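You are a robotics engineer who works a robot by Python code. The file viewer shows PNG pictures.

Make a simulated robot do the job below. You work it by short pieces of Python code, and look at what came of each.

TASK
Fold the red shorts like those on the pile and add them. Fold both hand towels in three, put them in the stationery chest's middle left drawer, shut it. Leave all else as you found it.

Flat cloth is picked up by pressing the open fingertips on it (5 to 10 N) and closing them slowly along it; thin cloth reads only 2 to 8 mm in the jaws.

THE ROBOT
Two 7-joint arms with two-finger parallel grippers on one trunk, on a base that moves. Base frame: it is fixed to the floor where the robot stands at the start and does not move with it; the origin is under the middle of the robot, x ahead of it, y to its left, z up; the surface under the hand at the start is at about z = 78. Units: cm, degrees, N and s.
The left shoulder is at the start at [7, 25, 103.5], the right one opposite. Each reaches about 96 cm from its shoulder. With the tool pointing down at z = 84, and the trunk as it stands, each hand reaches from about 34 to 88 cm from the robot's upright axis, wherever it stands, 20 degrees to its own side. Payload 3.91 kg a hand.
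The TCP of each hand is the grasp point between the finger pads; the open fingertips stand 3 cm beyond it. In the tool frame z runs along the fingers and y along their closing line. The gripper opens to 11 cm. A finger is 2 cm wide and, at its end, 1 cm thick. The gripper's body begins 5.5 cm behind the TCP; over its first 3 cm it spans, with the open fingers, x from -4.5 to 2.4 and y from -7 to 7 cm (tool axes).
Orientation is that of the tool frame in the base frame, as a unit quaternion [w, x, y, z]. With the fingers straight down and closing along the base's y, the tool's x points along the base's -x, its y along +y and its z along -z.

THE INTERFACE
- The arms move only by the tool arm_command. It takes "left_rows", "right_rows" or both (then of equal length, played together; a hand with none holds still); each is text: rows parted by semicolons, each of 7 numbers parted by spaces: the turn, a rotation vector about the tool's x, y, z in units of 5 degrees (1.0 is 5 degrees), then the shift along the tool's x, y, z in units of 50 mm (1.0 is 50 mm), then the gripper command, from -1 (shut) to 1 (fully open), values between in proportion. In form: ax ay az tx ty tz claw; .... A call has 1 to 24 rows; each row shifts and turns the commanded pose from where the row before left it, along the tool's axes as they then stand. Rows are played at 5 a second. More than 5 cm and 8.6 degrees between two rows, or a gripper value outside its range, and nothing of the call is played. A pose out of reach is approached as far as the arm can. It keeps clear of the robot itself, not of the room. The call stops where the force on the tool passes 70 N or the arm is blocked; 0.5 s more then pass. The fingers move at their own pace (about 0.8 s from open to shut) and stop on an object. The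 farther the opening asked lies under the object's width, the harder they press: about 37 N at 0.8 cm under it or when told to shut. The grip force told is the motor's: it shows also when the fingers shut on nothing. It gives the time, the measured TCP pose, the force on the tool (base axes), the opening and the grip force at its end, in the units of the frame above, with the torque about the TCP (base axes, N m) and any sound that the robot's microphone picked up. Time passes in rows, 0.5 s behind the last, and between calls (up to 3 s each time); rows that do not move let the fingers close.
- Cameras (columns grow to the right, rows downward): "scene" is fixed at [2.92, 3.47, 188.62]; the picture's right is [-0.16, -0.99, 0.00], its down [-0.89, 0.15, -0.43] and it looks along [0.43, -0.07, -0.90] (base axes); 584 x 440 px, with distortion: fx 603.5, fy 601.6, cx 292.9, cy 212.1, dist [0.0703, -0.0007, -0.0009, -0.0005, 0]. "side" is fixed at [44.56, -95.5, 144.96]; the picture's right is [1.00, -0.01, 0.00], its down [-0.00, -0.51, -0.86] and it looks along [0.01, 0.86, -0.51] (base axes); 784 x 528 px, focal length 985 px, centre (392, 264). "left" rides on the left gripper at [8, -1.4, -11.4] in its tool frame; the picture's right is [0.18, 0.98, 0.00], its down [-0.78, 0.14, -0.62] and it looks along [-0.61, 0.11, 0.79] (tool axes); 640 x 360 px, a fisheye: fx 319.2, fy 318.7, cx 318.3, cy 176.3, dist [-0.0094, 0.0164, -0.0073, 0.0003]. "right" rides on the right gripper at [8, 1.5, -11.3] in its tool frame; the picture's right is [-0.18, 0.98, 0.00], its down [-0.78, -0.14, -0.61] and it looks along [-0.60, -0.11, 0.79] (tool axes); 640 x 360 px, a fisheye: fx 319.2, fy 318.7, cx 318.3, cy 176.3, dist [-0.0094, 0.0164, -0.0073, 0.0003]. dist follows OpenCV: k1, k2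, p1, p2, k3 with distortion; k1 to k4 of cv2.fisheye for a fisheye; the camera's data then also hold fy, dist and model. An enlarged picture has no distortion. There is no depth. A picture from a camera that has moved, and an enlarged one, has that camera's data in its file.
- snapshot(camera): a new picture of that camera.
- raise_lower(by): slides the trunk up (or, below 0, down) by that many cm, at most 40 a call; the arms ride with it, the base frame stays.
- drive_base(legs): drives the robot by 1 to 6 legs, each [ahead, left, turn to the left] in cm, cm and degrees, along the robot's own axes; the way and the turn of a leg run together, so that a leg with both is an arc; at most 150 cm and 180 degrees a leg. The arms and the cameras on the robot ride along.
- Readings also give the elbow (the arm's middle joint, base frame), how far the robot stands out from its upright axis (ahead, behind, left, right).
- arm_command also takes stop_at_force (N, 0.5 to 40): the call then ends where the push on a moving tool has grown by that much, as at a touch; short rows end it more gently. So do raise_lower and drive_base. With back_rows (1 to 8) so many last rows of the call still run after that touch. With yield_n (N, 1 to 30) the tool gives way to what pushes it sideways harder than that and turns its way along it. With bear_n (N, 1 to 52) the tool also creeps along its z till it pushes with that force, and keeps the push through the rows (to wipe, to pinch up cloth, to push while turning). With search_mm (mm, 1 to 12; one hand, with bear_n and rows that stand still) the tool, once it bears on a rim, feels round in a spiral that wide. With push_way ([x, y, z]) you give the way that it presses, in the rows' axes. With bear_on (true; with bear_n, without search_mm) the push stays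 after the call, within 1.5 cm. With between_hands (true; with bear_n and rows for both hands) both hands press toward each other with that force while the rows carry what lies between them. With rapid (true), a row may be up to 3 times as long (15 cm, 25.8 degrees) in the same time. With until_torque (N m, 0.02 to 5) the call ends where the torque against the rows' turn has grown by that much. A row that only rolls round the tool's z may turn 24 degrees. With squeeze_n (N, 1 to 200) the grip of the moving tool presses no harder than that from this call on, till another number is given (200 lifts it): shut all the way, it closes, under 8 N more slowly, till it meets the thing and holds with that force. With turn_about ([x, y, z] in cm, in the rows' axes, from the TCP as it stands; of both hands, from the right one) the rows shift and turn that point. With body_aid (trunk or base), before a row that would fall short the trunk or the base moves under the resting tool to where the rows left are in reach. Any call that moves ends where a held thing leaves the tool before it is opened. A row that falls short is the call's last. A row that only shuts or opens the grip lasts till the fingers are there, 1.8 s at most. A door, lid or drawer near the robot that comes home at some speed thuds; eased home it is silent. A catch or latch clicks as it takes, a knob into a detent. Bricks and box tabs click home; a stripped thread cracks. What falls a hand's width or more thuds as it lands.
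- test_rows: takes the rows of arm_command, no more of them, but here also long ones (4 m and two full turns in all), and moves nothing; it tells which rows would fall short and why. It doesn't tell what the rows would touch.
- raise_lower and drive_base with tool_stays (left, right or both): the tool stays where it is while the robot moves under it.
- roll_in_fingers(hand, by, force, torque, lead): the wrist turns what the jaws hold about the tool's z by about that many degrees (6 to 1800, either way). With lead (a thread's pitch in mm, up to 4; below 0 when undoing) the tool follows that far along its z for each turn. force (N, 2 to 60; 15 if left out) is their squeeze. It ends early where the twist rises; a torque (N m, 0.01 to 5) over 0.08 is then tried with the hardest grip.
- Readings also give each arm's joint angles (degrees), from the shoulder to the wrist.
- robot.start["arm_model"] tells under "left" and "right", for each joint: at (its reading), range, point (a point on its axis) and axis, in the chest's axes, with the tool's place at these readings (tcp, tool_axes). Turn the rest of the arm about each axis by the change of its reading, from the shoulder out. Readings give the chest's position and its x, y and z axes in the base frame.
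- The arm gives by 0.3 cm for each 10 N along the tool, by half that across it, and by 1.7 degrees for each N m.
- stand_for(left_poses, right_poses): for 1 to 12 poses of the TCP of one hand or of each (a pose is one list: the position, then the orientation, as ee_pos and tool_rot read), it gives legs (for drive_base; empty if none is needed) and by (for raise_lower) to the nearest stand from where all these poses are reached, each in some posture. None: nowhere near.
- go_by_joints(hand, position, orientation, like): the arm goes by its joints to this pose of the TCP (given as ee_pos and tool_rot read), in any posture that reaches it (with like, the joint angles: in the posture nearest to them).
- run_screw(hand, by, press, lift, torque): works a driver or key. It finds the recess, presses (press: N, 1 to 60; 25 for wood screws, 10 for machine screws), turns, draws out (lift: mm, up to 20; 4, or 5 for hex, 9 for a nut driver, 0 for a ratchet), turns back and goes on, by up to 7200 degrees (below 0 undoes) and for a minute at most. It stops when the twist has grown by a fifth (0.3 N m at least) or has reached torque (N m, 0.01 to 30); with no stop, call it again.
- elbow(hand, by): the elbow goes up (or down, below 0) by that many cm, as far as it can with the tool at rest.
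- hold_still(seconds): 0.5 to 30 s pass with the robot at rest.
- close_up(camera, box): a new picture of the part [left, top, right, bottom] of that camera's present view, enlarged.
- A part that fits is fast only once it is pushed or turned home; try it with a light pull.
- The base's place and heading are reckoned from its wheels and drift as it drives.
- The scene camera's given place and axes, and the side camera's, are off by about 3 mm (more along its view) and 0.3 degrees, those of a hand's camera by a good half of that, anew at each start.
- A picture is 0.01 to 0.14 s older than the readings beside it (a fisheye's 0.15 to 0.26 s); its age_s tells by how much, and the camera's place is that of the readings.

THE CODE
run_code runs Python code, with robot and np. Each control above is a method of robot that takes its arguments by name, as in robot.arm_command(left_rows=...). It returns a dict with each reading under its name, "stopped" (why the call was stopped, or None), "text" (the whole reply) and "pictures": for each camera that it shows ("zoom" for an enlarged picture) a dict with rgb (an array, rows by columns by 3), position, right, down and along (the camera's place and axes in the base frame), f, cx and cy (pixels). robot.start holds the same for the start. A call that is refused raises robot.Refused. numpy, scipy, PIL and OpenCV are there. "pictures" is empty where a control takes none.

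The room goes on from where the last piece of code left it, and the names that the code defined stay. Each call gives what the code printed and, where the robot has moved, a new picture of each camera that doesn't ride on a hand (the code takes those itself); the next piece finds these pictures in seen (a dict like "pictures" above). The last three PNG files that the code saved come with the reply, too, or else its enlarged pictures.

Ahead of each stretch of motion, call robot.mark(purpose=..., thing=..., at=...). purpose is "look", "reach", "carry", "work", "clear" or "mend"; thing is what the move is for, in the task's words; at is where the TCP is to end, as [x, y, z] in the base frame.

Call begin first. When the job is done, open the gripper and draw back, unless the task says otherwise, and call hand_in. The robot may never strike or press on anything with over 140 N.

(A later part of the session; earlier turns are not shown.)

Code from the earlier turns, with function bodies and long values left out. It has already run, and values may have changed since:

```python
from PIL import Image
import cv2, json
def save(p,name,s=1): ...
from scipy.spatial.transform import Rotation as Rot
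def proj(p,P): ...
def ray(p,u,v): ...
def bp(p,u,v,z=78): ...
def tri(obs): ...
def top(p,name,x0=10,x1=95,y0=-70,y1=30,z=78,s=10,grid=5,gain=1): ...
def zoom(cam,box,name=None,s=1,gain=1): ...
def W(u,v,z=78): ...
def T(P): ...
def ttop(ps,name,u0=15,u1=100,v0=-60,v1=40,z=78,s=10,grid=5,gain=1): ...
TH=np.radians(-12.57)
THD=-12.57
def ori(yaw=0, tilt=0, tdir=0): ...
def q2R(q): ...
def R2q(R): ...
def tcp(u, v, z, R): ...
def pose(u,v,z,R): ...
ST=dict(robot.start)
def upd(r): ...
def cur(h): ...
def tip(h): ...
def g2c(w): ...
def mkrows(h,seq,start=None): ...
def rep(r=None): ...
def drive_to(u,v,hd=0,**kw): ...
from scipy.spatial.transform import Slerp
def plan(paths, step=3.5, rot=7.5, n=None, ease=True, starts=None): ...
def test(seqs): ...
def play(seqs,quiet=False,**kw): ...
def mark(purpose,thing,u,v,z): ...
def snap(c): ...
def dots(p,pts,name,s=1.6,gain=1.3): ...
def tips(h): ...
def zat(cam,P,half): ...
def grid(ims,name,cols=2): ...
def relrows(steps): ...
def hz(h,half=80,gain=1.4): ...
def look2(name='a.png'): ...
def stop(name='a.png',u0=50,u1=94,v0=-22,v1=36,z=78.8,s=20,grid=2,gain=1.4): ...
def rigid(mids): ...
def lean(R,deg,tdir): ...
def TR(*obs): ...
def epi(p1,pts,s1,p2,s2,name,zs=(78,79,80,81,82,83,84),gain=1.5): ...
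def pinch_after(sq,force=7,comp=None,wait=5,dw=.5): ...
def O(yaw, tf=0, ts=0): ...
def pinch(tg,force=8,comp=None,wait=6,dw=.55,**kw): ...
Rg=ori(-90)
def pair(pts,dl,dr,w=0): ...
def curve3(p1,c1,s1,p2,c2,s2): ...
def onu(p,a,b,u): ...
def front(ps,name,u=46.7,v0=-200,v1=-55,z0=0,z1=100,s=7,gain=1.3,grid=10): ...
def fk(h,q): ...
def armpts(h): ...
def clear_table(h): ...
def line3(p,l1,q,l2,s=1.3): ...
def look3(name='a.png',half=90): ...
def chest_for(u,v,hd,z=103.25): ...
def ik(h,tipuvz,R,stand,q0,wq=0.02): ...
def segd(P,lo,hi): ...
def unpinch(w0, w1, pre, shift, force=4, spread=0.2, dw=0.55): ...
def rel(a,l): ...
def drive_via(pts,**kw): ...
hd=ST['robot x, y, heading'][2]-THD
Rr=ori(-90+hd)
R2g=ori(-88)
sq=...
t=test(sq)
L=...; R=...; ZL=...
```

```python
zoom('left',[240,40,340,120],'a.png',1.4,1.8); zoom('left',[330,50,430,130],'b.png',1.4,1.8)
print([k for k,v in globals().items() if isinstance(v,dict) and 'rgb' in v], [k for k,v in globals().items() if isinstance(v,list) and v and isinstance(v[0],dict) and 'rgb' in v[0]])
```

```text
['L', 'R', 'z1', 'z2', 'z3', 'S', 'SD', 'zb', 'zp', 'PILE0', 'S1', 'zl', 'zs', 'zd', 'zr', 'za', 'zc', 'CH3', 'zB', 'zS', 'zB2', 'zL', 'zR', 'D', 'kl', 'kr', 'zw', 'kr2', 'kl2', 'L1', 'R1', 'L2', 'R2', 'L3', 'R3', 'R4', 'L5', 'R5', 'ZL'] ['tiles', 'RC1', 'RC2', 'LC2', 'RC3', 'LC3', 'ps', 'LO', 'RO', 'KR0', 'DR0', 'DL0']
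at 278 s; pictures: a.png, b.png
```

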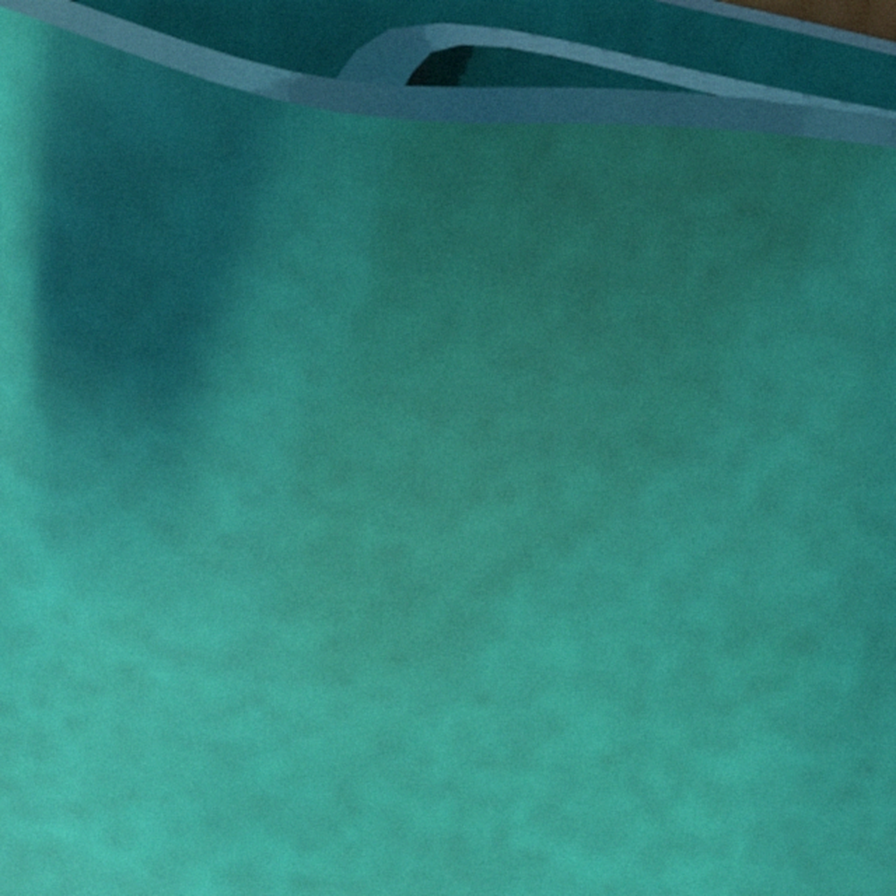

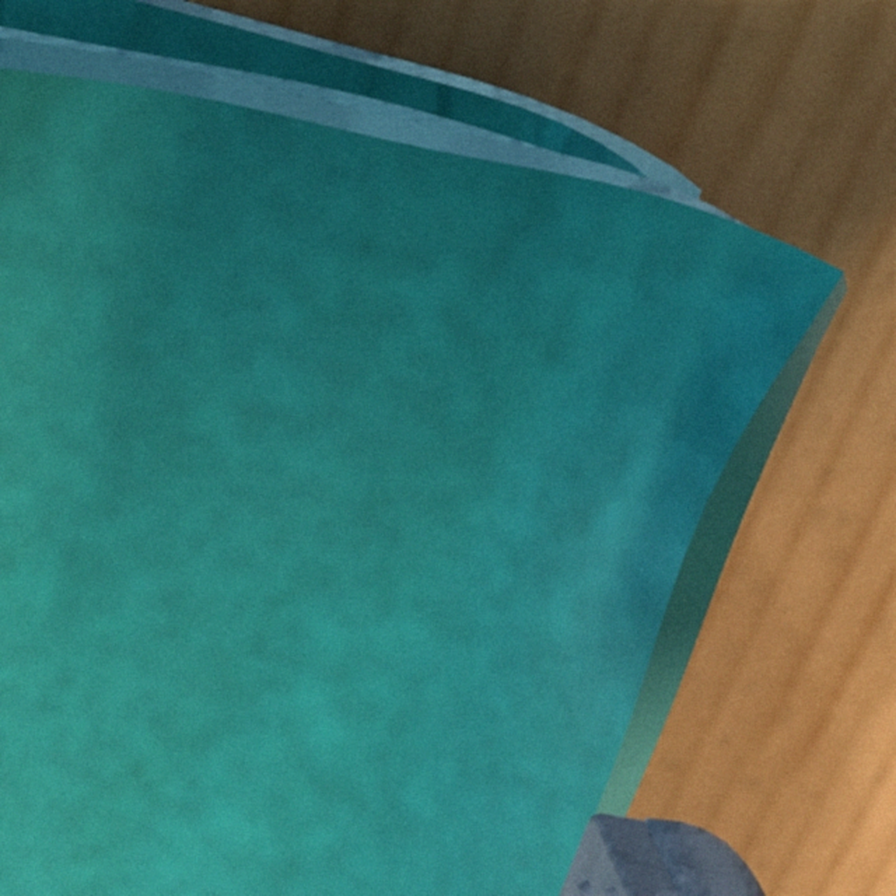

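```python
items=[]
for k in ['z1','z2','z3','S','SD','zb','zp','S1','zl','zs','zd','zr','za','zc','D','zw']:
    items.append((k,globals()[k]))
for k in ['LC2','LC3','RC2','RC3','LO','RO']:
    for i,p in enumerate(globals()[k][:2]): items.append((k+str(i),p))
ims=[]
for k,p in items:
    im=np.clip(np.asarray(p['rgb']),0,255).astype(np.uint8); s=min(280/im.shape[1],230/im.shape[0]); im=cv2.resize(im,None,fx=s,fy=s,interpolation=cv2.INTER_AREA)
    c=np.zeros((230,280,3),np.uint8); c[:im.shape[0],:im.shape[1]]=im; cv2.putText(c,k,(3,16),0,.6,(255,255,0),2); ims.append(c)
while len(ims)%6: ims.append(np.zeros_like(ims[0]))
Image.fromarray(np.vstack([np.hstack(ims[i:i+6]) for i in range(0,len(ims),6)])).save('a.png')
import os,glob,time
print(sorted([(round(os.path.getmtime(f)-time.time()),f) for f in glob.glob('*.png')]))
```

```text
[(-5154, 'l.png'), (-5154, 'r.png'), (-5153, 's.png'), (-5114, 't1.png'), (-5113, 't2.png'), (-5113, 'z.png'), (-1609, 't.png'), (-39, 'c.png'), (-21, 'b.png'), (0, 'a.png')]
at 278 s; pictures: a.png
```

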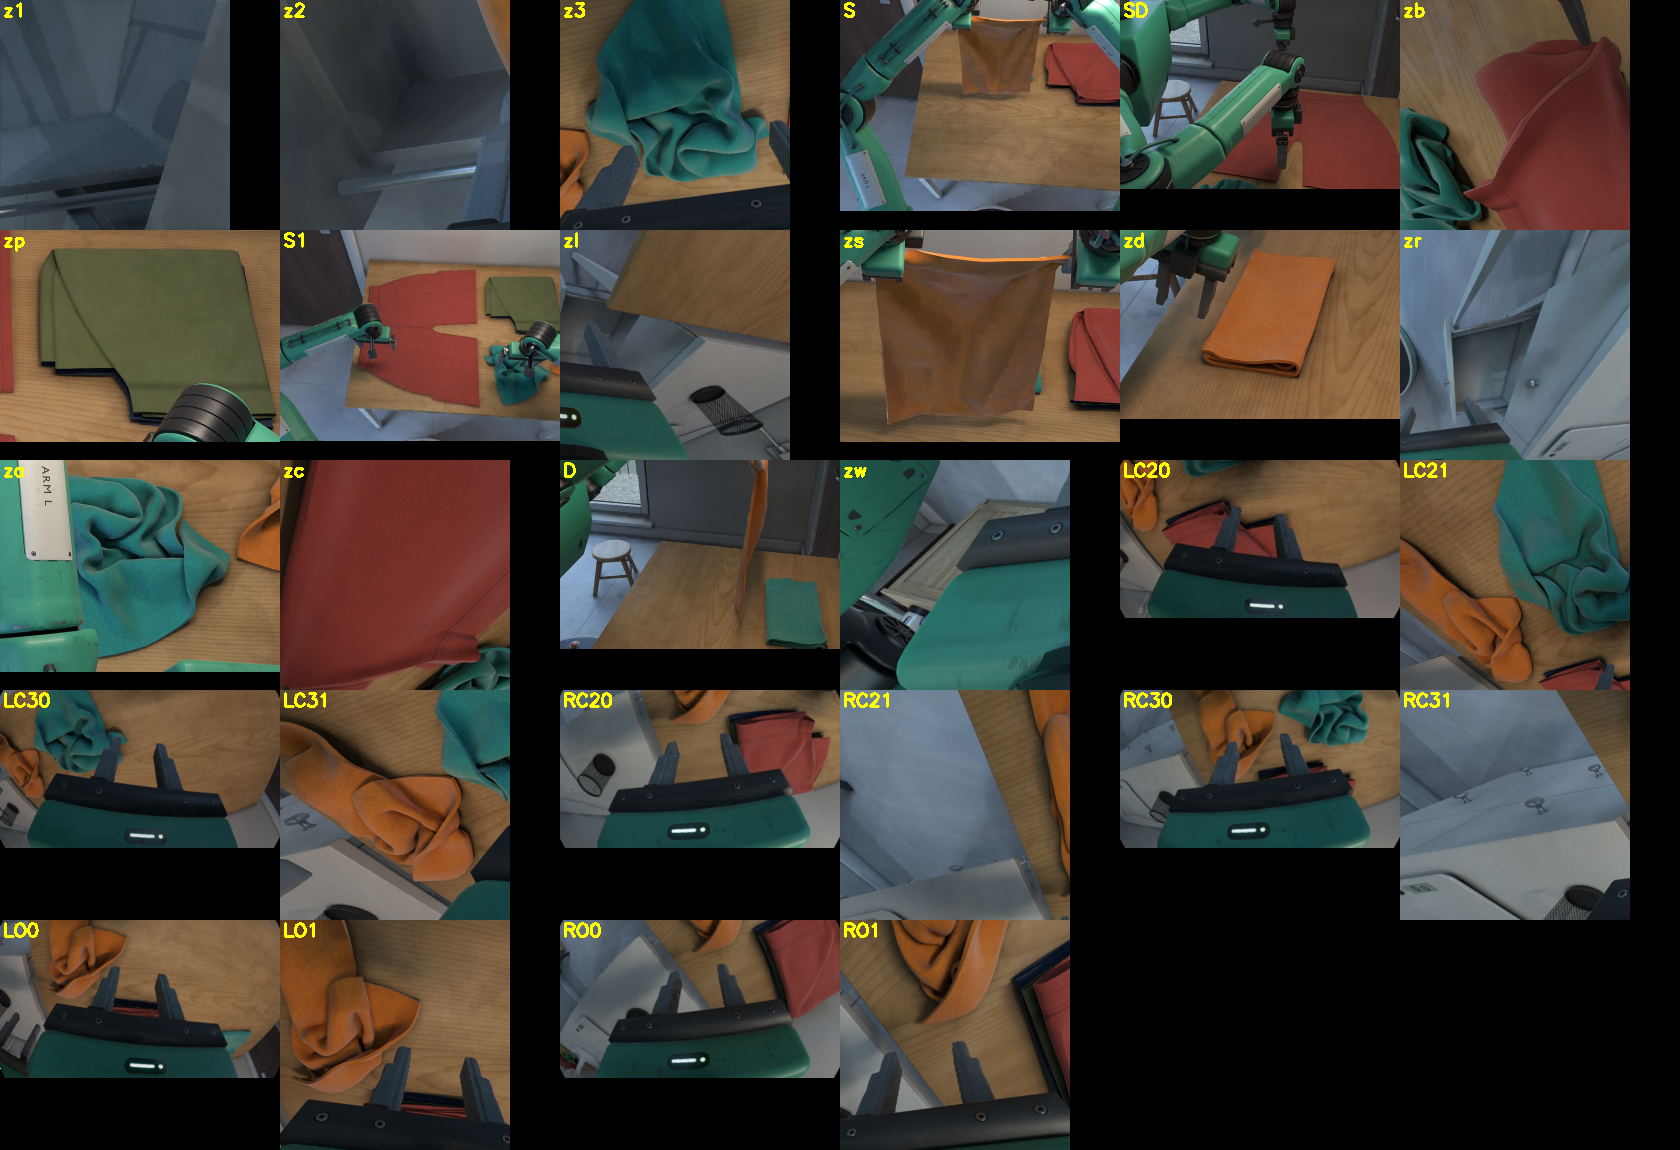

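```python
def lowf(u,v,z,R,w):
    y=T(R.as_matrix()[:,1]); y=y if y[2]<0 else -y
    p=np.array([u,v,z])-w/2*y; return (*p,R,w)
b=(-0.26,-0.44,0.87)
for yaw in(0,-180):
    RS=O(yaw,0,-68); q=np.array(ST['left_joint angles'])
    sl=Slerp([0,1],Rot.concatenate([R2g,RS]))
    for t in np.linspace(.2,1,5): q,e,P=ik('left',(73,9+5*t,86),sl(t),b,q,.01)
    for f in[(72.8,15.5,80.6),(73,8,80),(66.5,11,80)]:
        q,e,P=ik('left',lowf(*f,RS,8)[:3],RS,b,q,.01); print(yaw,f,np.round(q).astype(int).tolist(),'%.2f'%e,'elb',np.round(P[3]),'wr',np.round(P[5]))
    sq=plan({'left':[(73.3,12,87,sl(.6),8),lowf(72.8,15.5,81,RS,8)],'right':[(74.4,-10.8,82,R2g,7.6),(74.3,-10.7,80.5,R2g,7.5)]},step=3.5,rot=8)
    test(sq)
```

```text
0 (72.8, 15.5, 80.6) [76, 36, -81, 61, 148, -67, 5] 0.00 elb [38. 47. 96.] wr [73. 34. 93.]
0 (73, 8, 80) [76, 31, -82, 62, 146, -60, 8] 0.00 elb [40. 44. 95.] wr [73. 27. 92.]
0 (66.5, 11, 80) [75, 42, -82, 80, 146, -54, 10] 0.01 elb [36. 50. 95.] wr [67. 30. 92.]
15 rows: every row is in reach
-180 (72.8, 15.5, 80.6) [67, 33, -60, 61, 131, -73, -168] 0.00 elb [38. 46. 91.] wr [73. 34. 93.]
-180 (73, 8, 80) [67, 28, -62, 62, 128, -67, -165] 0.00 elb [39. 42. 90.] wr [73. 27. 92.]
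-180 (66.5, 11, 80) [62, 39, -62, 79, 129, -62, -160] 0.01 elb [35. 49. 89.] wr [67. 30. 92.]
15 rows: every row is in reach
at 278 s; pictures: scene, side
```

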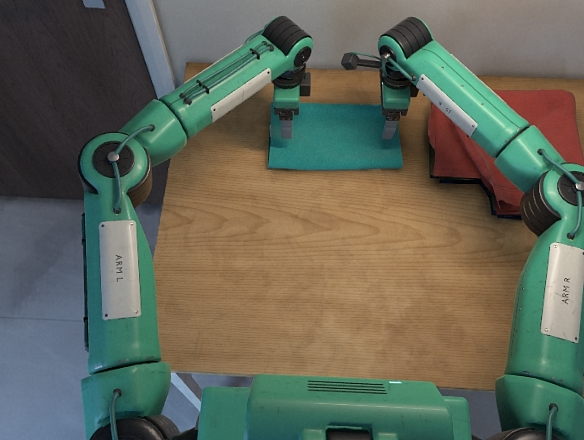

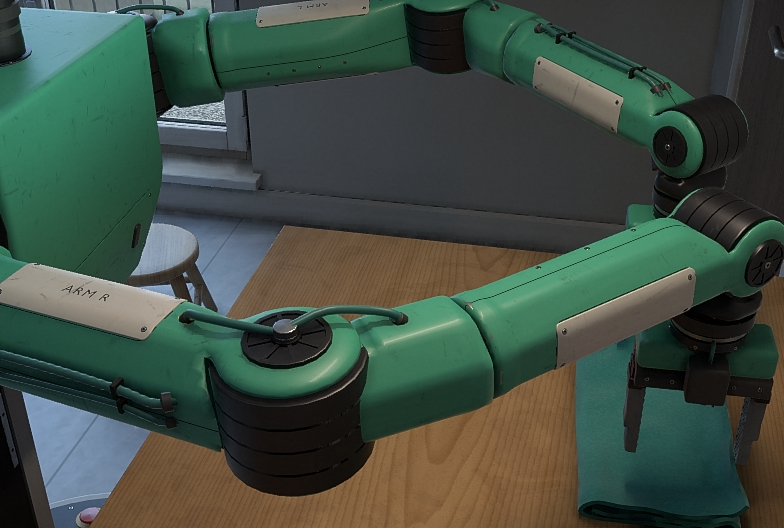

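```python
RS=O(0,0,-68); sl=Slerp([0,1],Rot.concatenate([R2g,RS]))
mark('mend','teal hand towel',72.5,14,85)
sq=plan({'left':[(73.2,12.3,86.5,sl(.6),8),lowf(72.5,15.8,81,RS,8)],'right':[(74.4,-10.8,82,R2g,7.6),(74.3,-10.7,80.7,R2g,7.5)]},step=3.5,rot=8)
r=play(sq)
L=snap('left'); L6=L; dots(L,[],'a.png',1.8,1.3)
Z6=zat('left',W(71.5,12.6,79.3),110); dots(Z6,[W(u,12.7,78) for u in(65,67,69,71,73,75,77,79)],'b.png',1.6,1.7)
```

```text
left tip [72.5  14.22 84.77] z [ 0.   -0.93 -0.38] x [-1. -0.  0.] w 8.07 gf 0.1 F [0.7, -0.5, -0.4] j [74, 38, -75, 65, 143, -67, 8]
right tip [ 74.25 -10.78  80.71] z [-0. -0. -1.] x [-0.04  1.   -0.  ] w 7.57 gf 0.0 F [-0.3, 0.2, 0.1] j [89, 18, -89, 61, -91, 91, -48]
base uv [-0.26 -0.44] hd 0.87 chest z 103.22 t 281.9
at 282 s; pictures: scene, side, a.png, b.png
```

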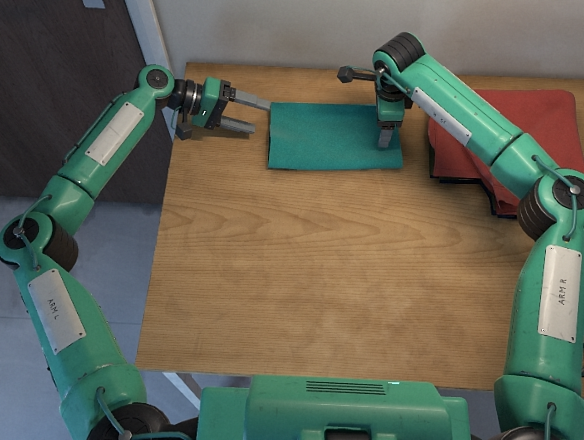

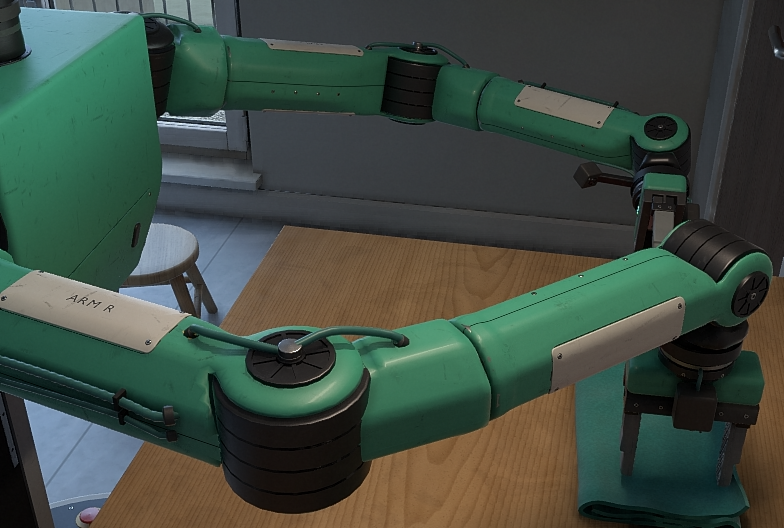

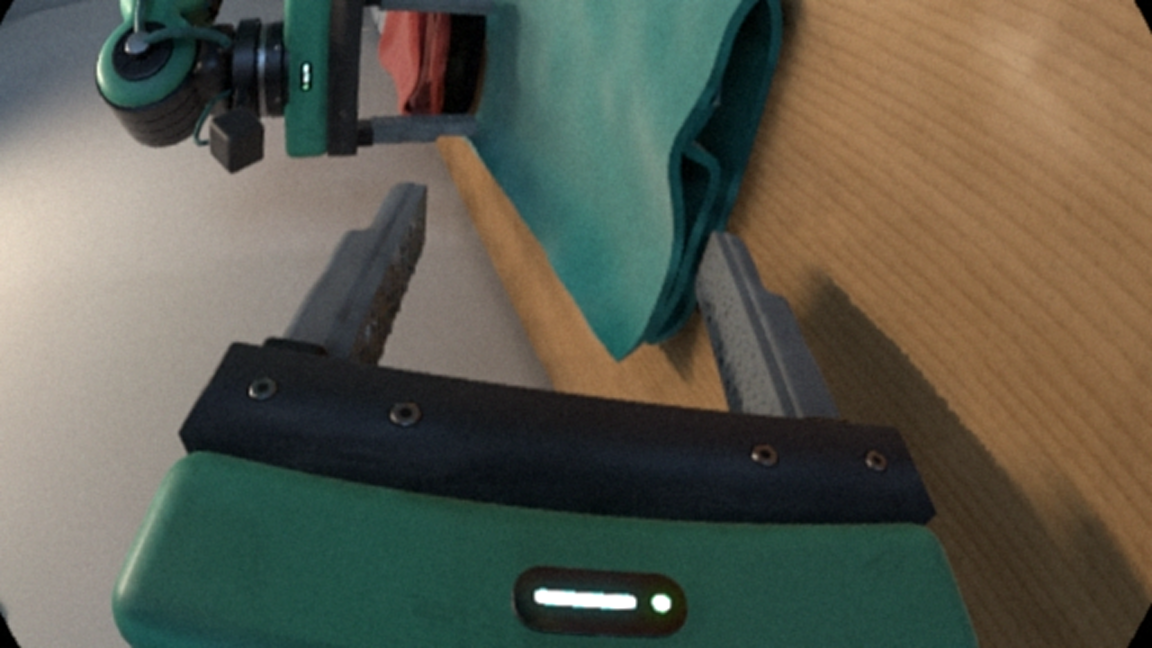

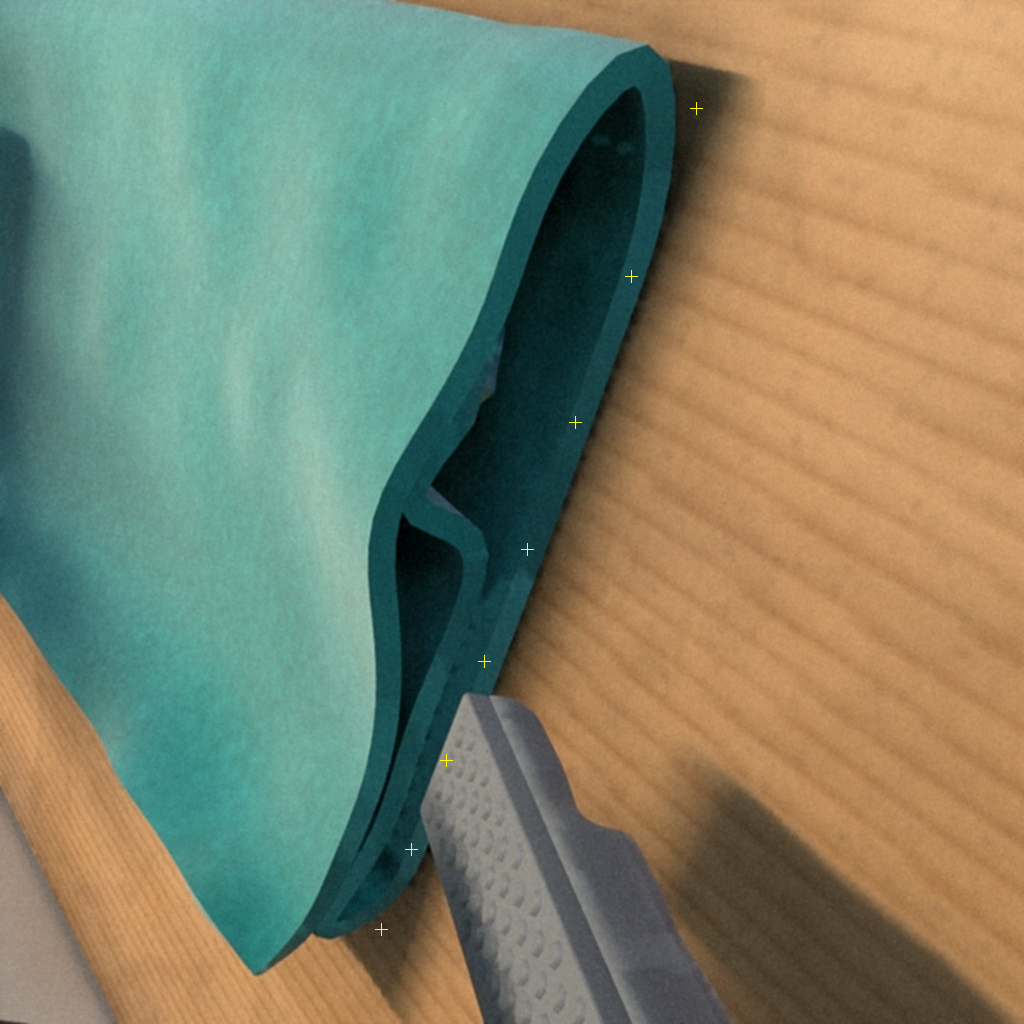

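```python
Z7=zat('left',W(69.5,12.6,80),45)
im=np.asarray(Z7['rgb']).astype(float); im=255*(np.clip(im/140,0,1)**.6)
im=cv2.resize(im.astype(np.uint8),None,fx=1.7,fy=1.7,interpolation=cv2.INTER_CUBIC); Image.fromarray(np.rot90(im,-1)).save('a.png')
def endmap(ps,name,v=12.7,u0=63,u1=82,z0=77,z1=83,s=70):
    us=u0+np.arange(int((u1-u0)*s))/s; zs=z1-np.arange(int((z1-z0)*s))/s
    Z,U=np.meshgrid(zs,us,indexing='ij'); X=U*np.cos(TH)-v*np.sin(TH);Y=U*np.sin(TH)+v*np.cos(TH)
    im=np.zeros(Z.shape+(3,),np.uint8)
    for p in ps:
        uv=proj(p,np.stack([X,Y,Z],-1)).astype(np.float32); src=np.asarray(p['rgb']).astype(np.uint8)
        m=(uv[...,0]>1)&(uv[...,1]>1)&(uv[...,0]<src.shape[1]-2)&(uv[...,1]<src.shape[0]-2)
        t=cv2.remap(src,uv[...,0],uv[...,1],cv2.INTER_CUBIC); im[m]=t[m]
    im=(255*(np.clip(im/170.,0,1)**.65)).astype(np.uint8)
    for z in np.arange(np.ceil(z0),z1): cv2.putText(im,'%g-'%z,(2,int((z1-z)*s)+4),0,.45,(255,255,0),1,cv2.LINE_AA)
    for u in np.arange(np.ceil(u0),u1): cv2.putText(im,'%g'%u,(int((u-u0)*s)-8,12),0,.45,(255,255,0),1,cv2.LINE_AA)
    Image.fromarray(im).save(name)
endmap([L,Z6],'b.png')
```

```text
at 282 s; pictures: a.png, b.png
```

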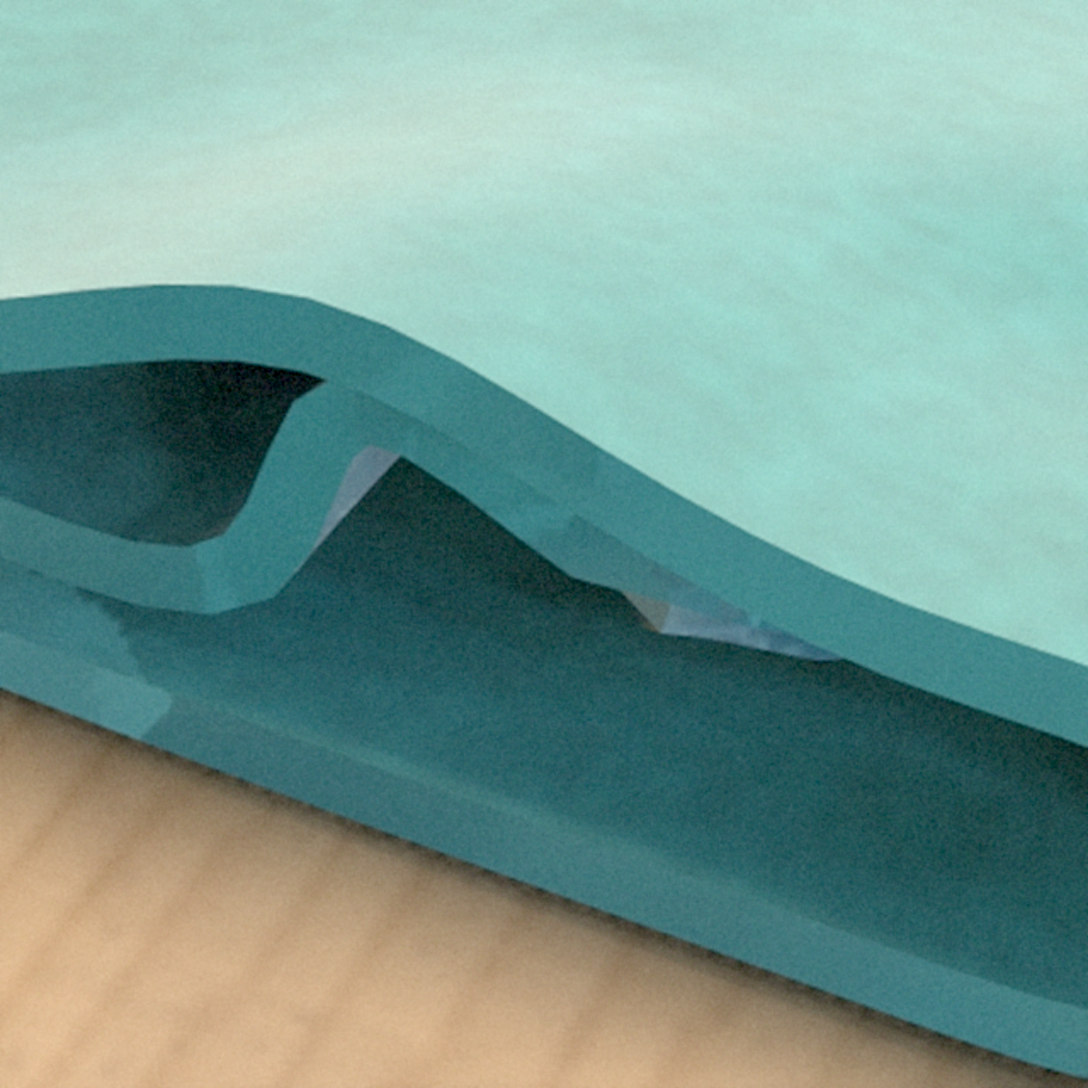

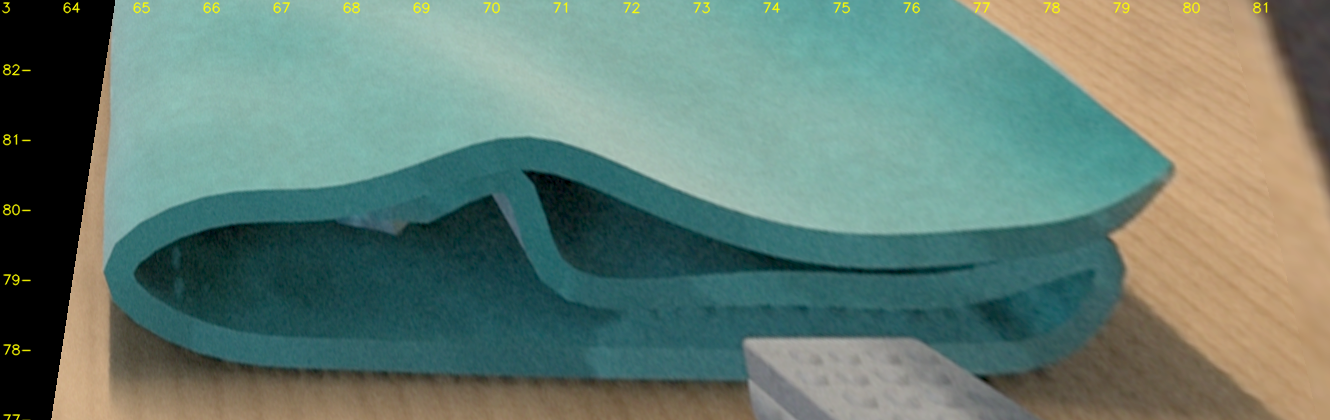

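```python
mark('reach','teal hand towel',73.15,9.3,81.3)
sq=plan({'left':[(73.0,12,86.3,sl(.5),7.8),(73.15,9.4,83.2,sl(.03),7.6),(73.15,9.3,81.3,R2g,7.6)]},step=3.5,rot=8.2)
t=test(sq)
if 'every row' in t['text']:
    r=play(sq)
    L=snap('left');R=snap('right')
    a=ttop(L,'a.png',60,88,-2,18,79.6,26,2,1.4); b=ttop(R,'b.png',60,88,-20,-2,79.6,26,2,1.4)
```

```text
15 rows: every row is in reach
left tip [73.12  9.27 81.32] z [ 0.   -0.01 -1.  ] x [-0.04  1.   -0.01] w 7.77 gf 0.1 F [-0.1, -0.4, 0.0] j [94, 16, -97, 62, 96, -86, -43]
right tip [ 74.29 -10.8   80.7 ] z [-0. -0. -1.] x [-0.04  1.   -0.  ] w 7.57 gf 0.1 F [-0.2, 0.2, 0.0] j [89, 18, -89, 61, -91, 90, -48]
base uv [-0.26 -0.44] hd 0.87 chest z 103.28 t 285.4
at 285 s; pictures: scene, side, a.png, b.png
```

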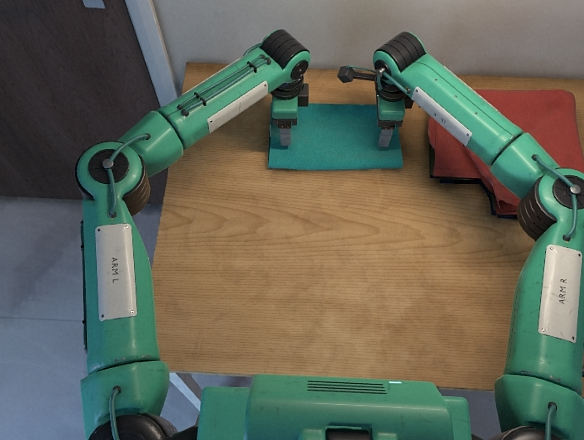

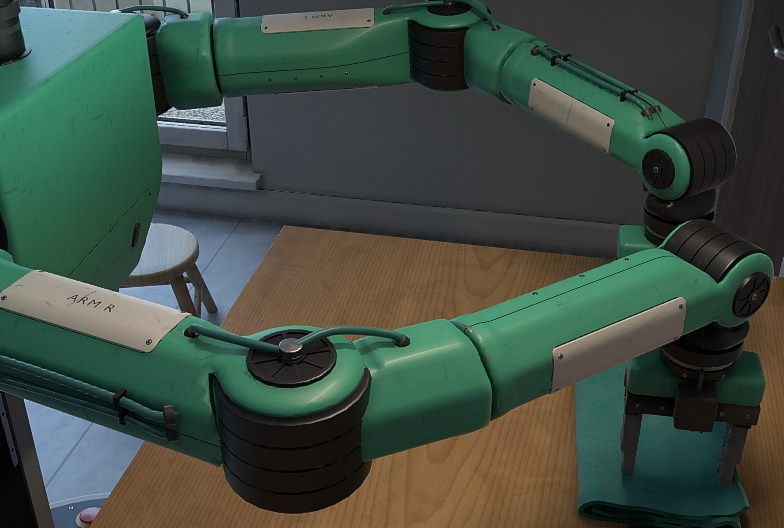

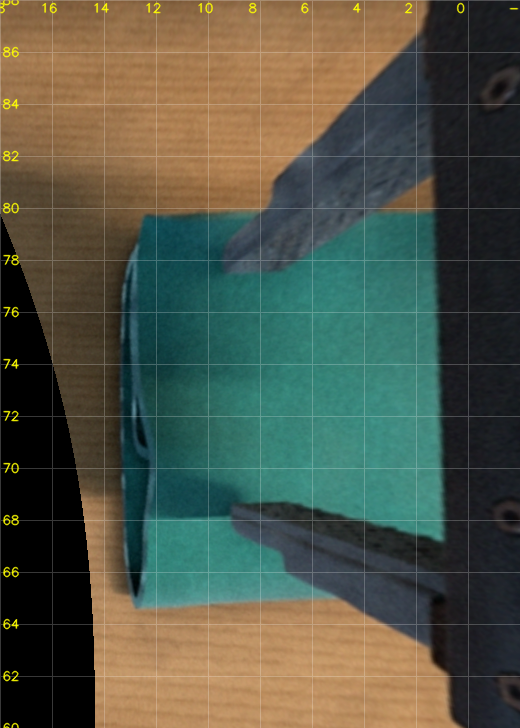

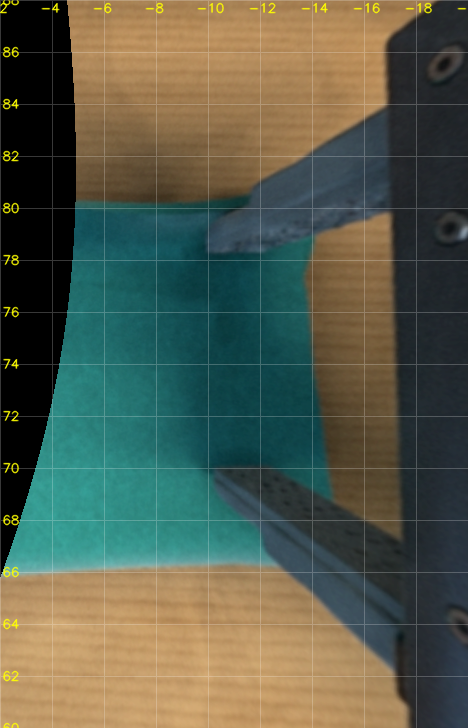

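```python
mark('reach','teal hand towel',73.5,-0.7,79.0)
r=pinch({'left':(73.15,9.3,79.7,R2g,7.6),'right':(73.85,-10.7,79.6,R2g,7.5)},force=9,wait=6,dw=.5,squeeze_n=25)
look3()
zoom('left',[220,20,460,190],'b.png',1.3,1.5)
```

```text
left tip [73.14  9.27 78.57] z [ 0.  0. -1.] x [-0.03  1.    0.  ] w 2.11 gf 19.3 F [-0.1, -1.9, 9.3] j [92, 15, -97, 61, 94, -85, -43]
right tip [ 73.91 -10.64  78.71] z [ 0.01  0.   -1.  ] x [-0.04  1.    0.  ] w 1.58 gf 19.6 F [1.6, 1.3, 9.5] j [88, 18, -89, 62, -92, 88, -48]
base uv [-0.26 -0.44] hd 0.87 chest z 103.31 t 290.7
at 291 s; pictures: scene, side, a.png, b.png
```

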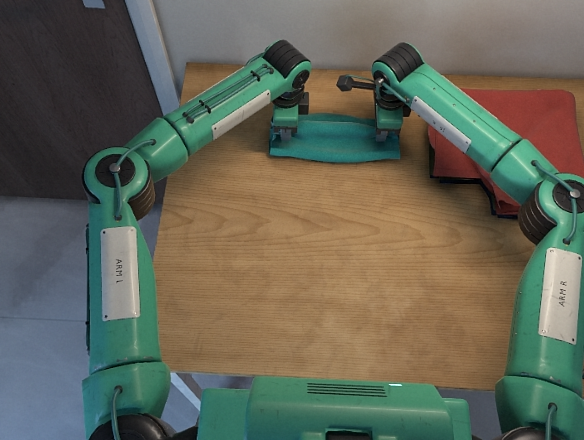

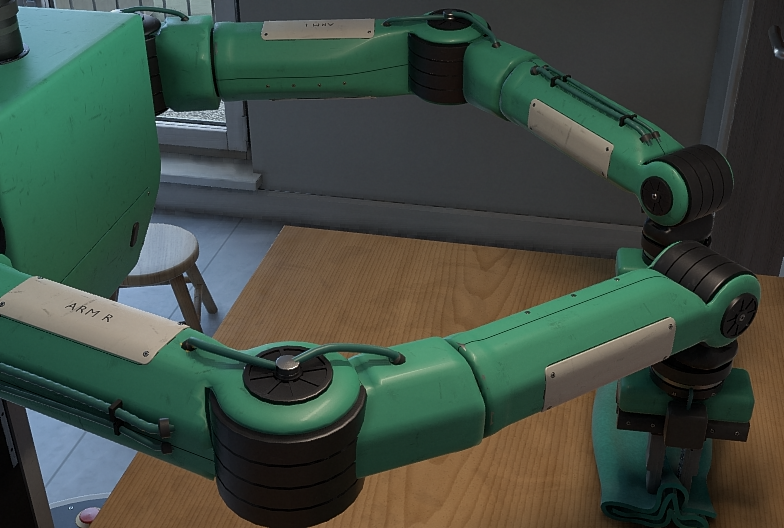

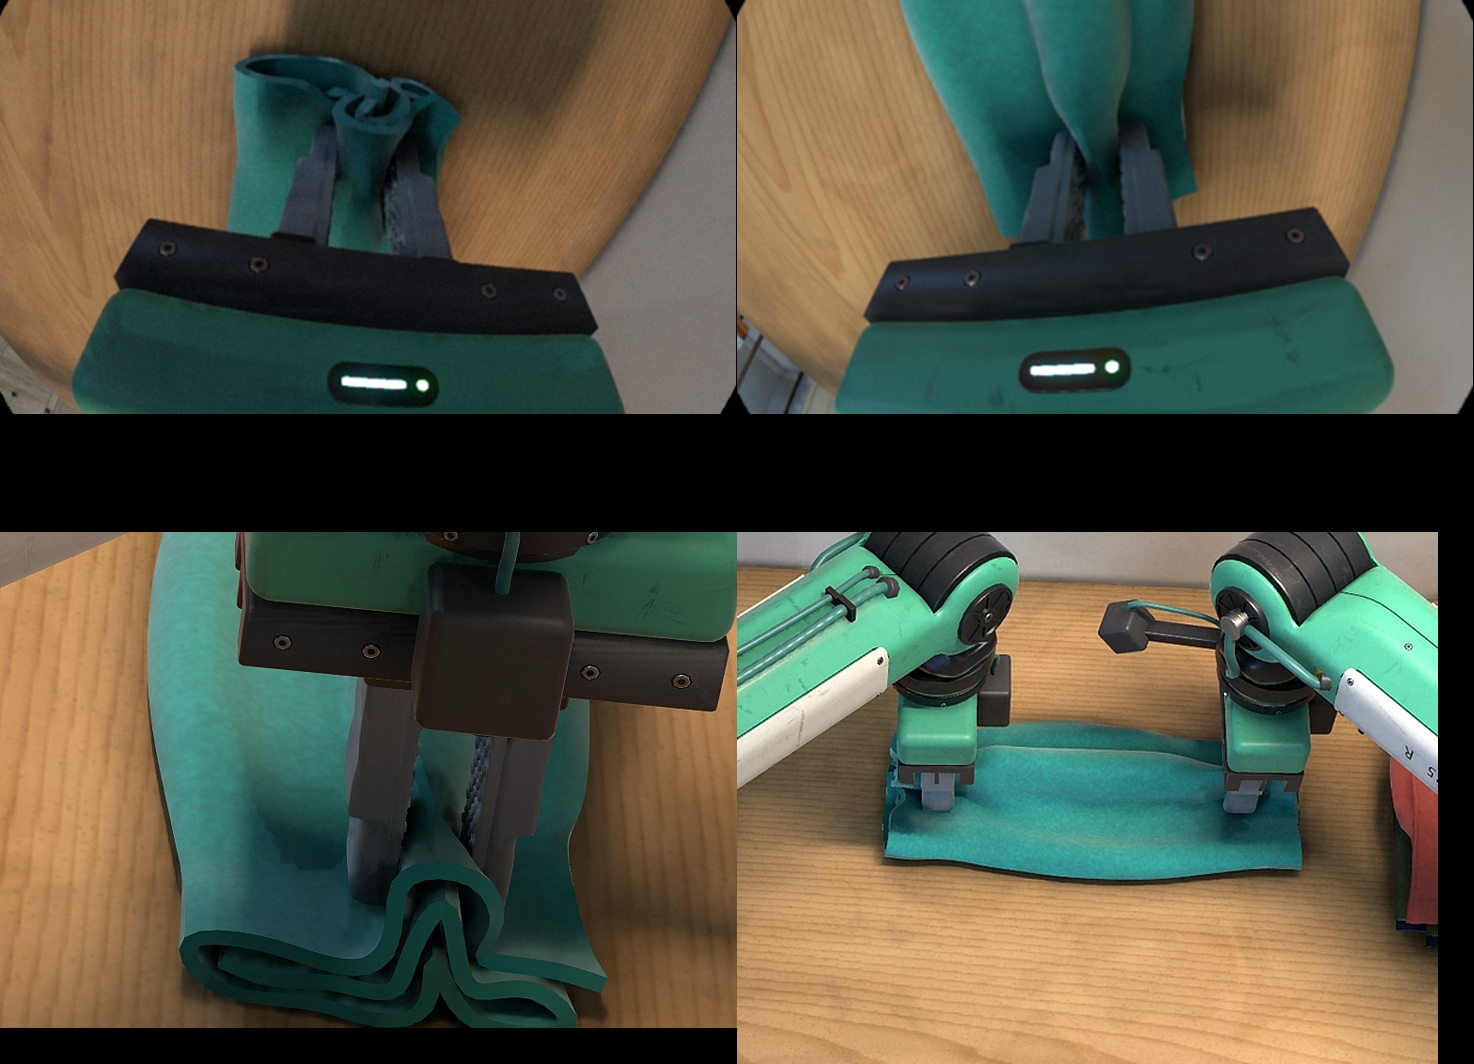

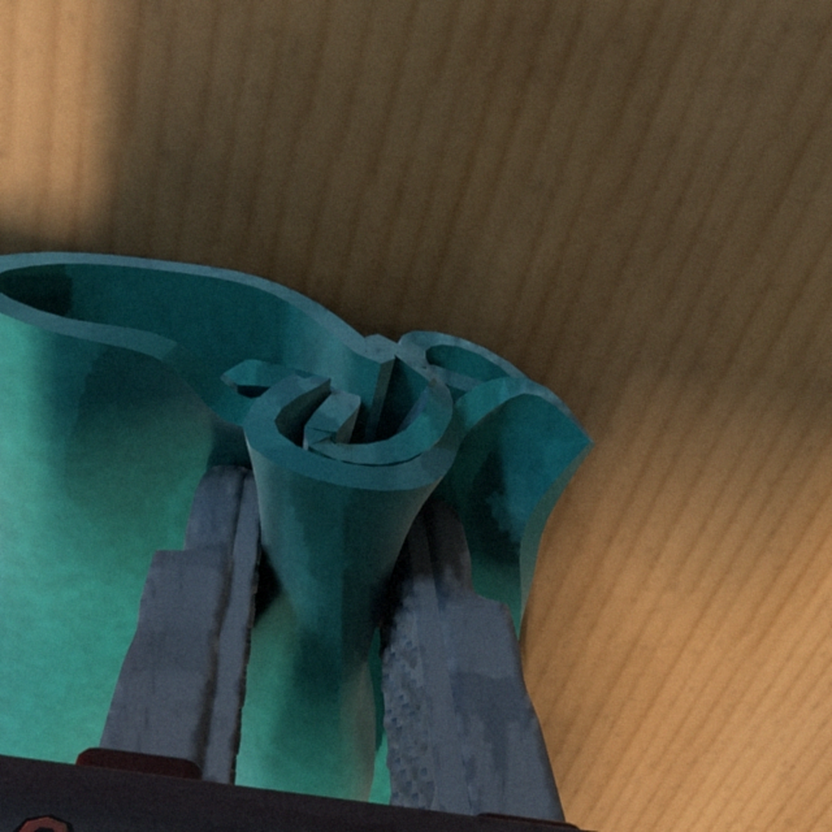

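```python
mark('carry','teal hand towel',52,-0.3,90)
P=rigid([(73.5,-0.7,81.5,0,.995),(71.5,-0.7,88,0,.985),(63,-0.5,90,0,.985),(52,-0.3,90,0,.985)])
sq=plan(P,step=3)
t=test(sq)
if 'every row' in t['text']:
    r=play(sq); look3(half=110); zoom('left',[220,20,460,190],'b.png',1.3,1.5)
```

```text
11 rows: every row is in reach
left tip [51.68  9.49 89.56] z [-0.  0. -1.] x [-0.03  1.    0.  ] w 1.64 gf 19.8 F [0.1, -0.7, -0.1] j [103, 32, -92, 108, 101, -91, -13]
right tip [ 52.41 -10.09  89.73] z [ 0.  0. -1.] x [-0.04  1.    0.  ] w 1.35 gf 20.5 F [0.0, 0.1, -0.5] j [95, 34, -83, 108, -83, 98, -16]
base uv [-0.26 -0.44] hd 0.87 chest z 103.16 t 293.3
at 293 s; pictures: scene, side, a.png, b.png
```

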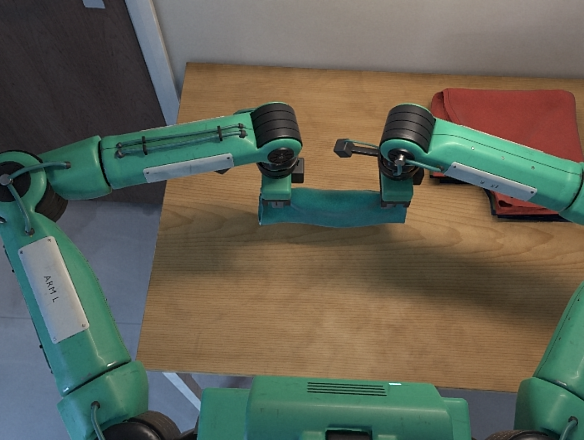

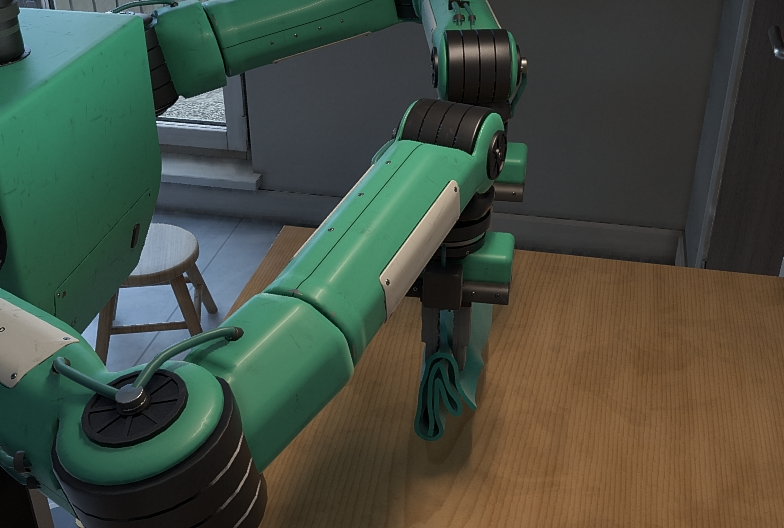

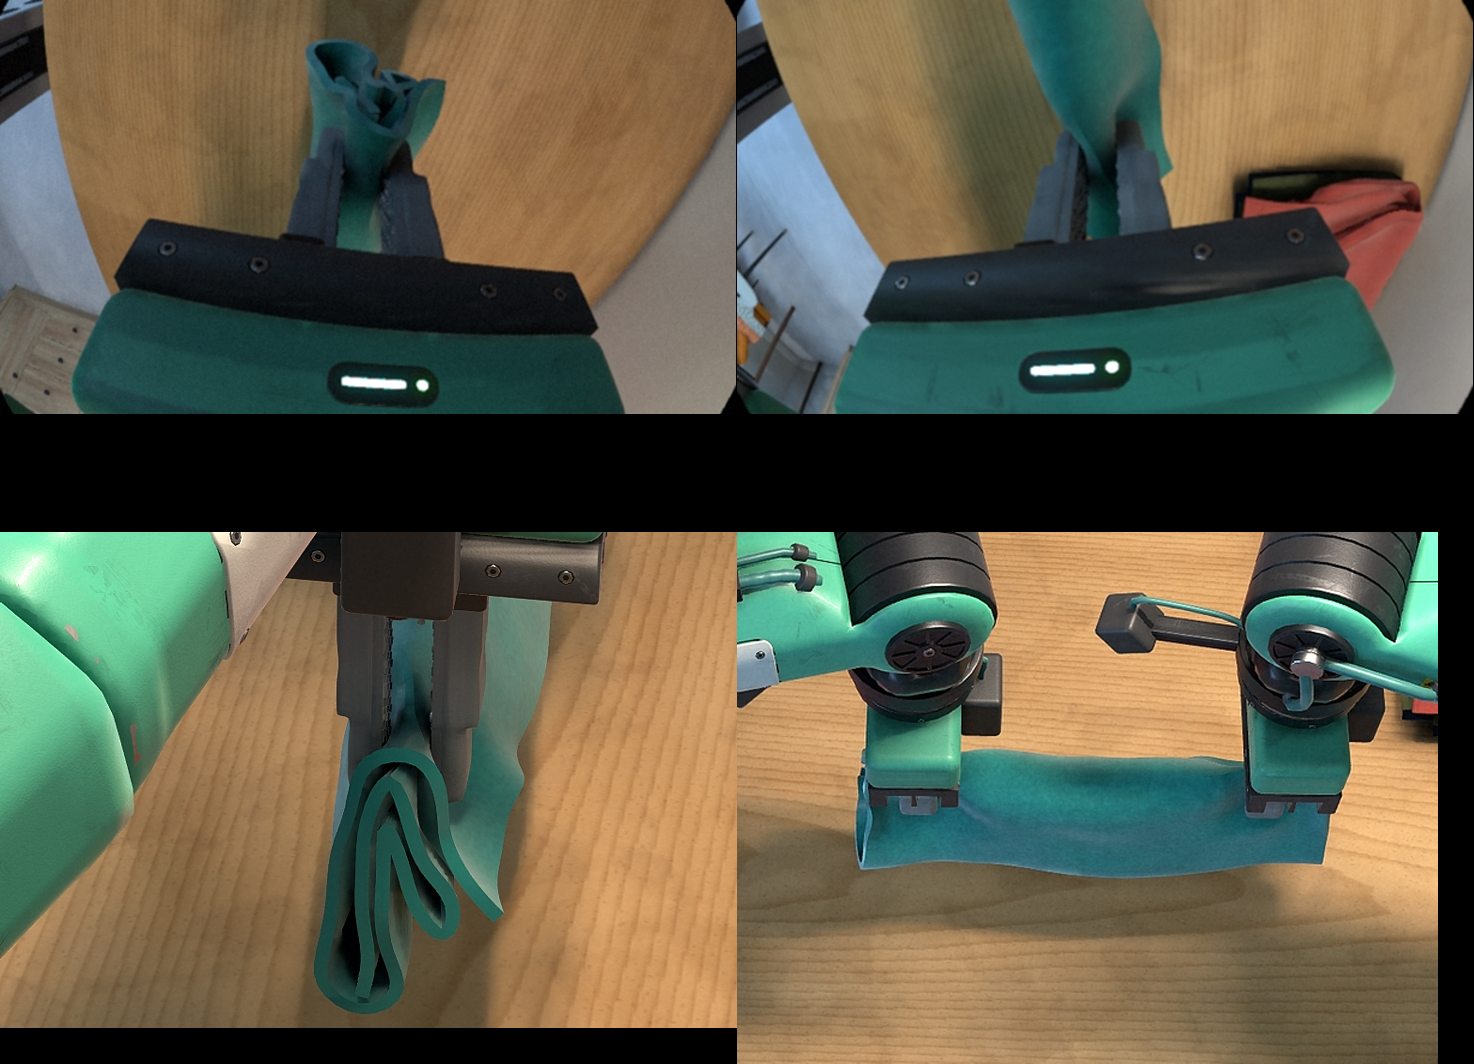

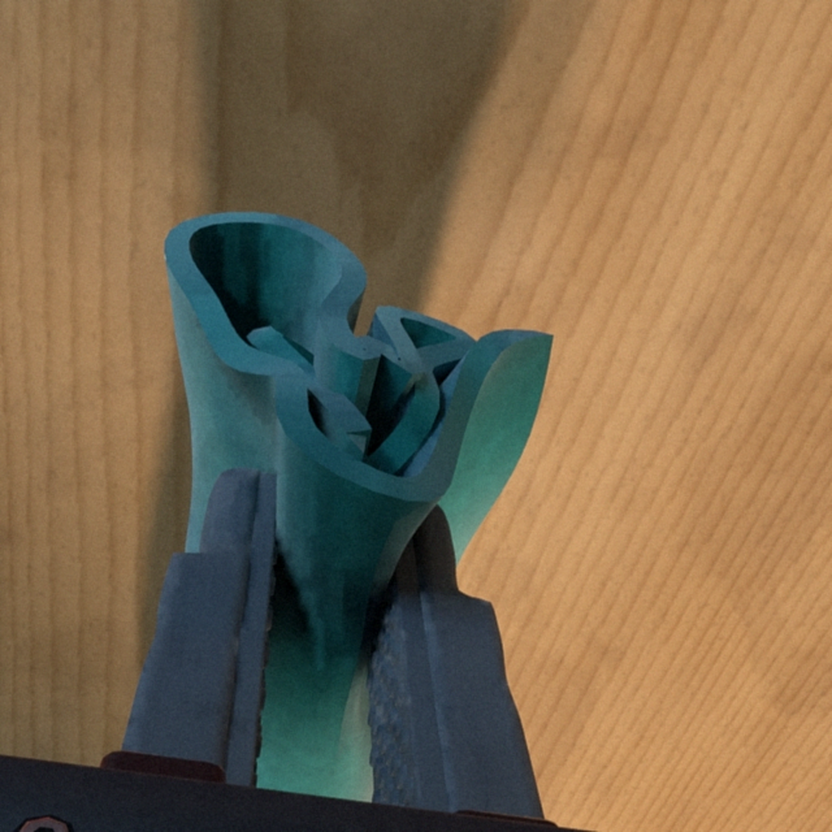

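```python
mark('carry','teal hand towel',28.5,-105,90)
r=drive_via([(-24,-63,4),(-22,-120,13)])
L=snap('left');R=snap('right'); L7,R7=L,R
ttop(L,'a.png',5,55,-128,-68,56,15,2,1.4)
ttop(R,'b.png',5,55,-128,-98,56,15,2,1.4)
grid([dots(L,[W(17,-119.5,56),W(12.8,-95.4,45.2),W(43.9,-95.9,67)],None,1.5,1.3),dots(R,[W(15.4,-119.5,56)],None,1.5,1.3)],'c.png')
```

```text
[[-26.38, -61.51, 3.13], [-6.45, -56.73, 9.0]]
left tip [ 30.19 -99.06  89.52] z [-0.  0. -1.] x [-0.27  0.96  0.  ] w 1.6 gf 20.8 F [-0.1, -0.5, -0.1] j [103, 32, -92, 108, 101, -91, -12]
right tip [  35.41 -117.87   89.75] z [ 0.  0. -1.] x [-0.27  0.96  0.  ] w 1.34 gf 20.6 F [0.0, 0.2, -0.3] j [95, 34, -83, 108, -83, 98, -16]
base uv [ -17.98 -120.95] hd 14.37 chest z 103.16 t 300.2
at 300 s; pictures: scene, side, a.png, b.png, c.png
```

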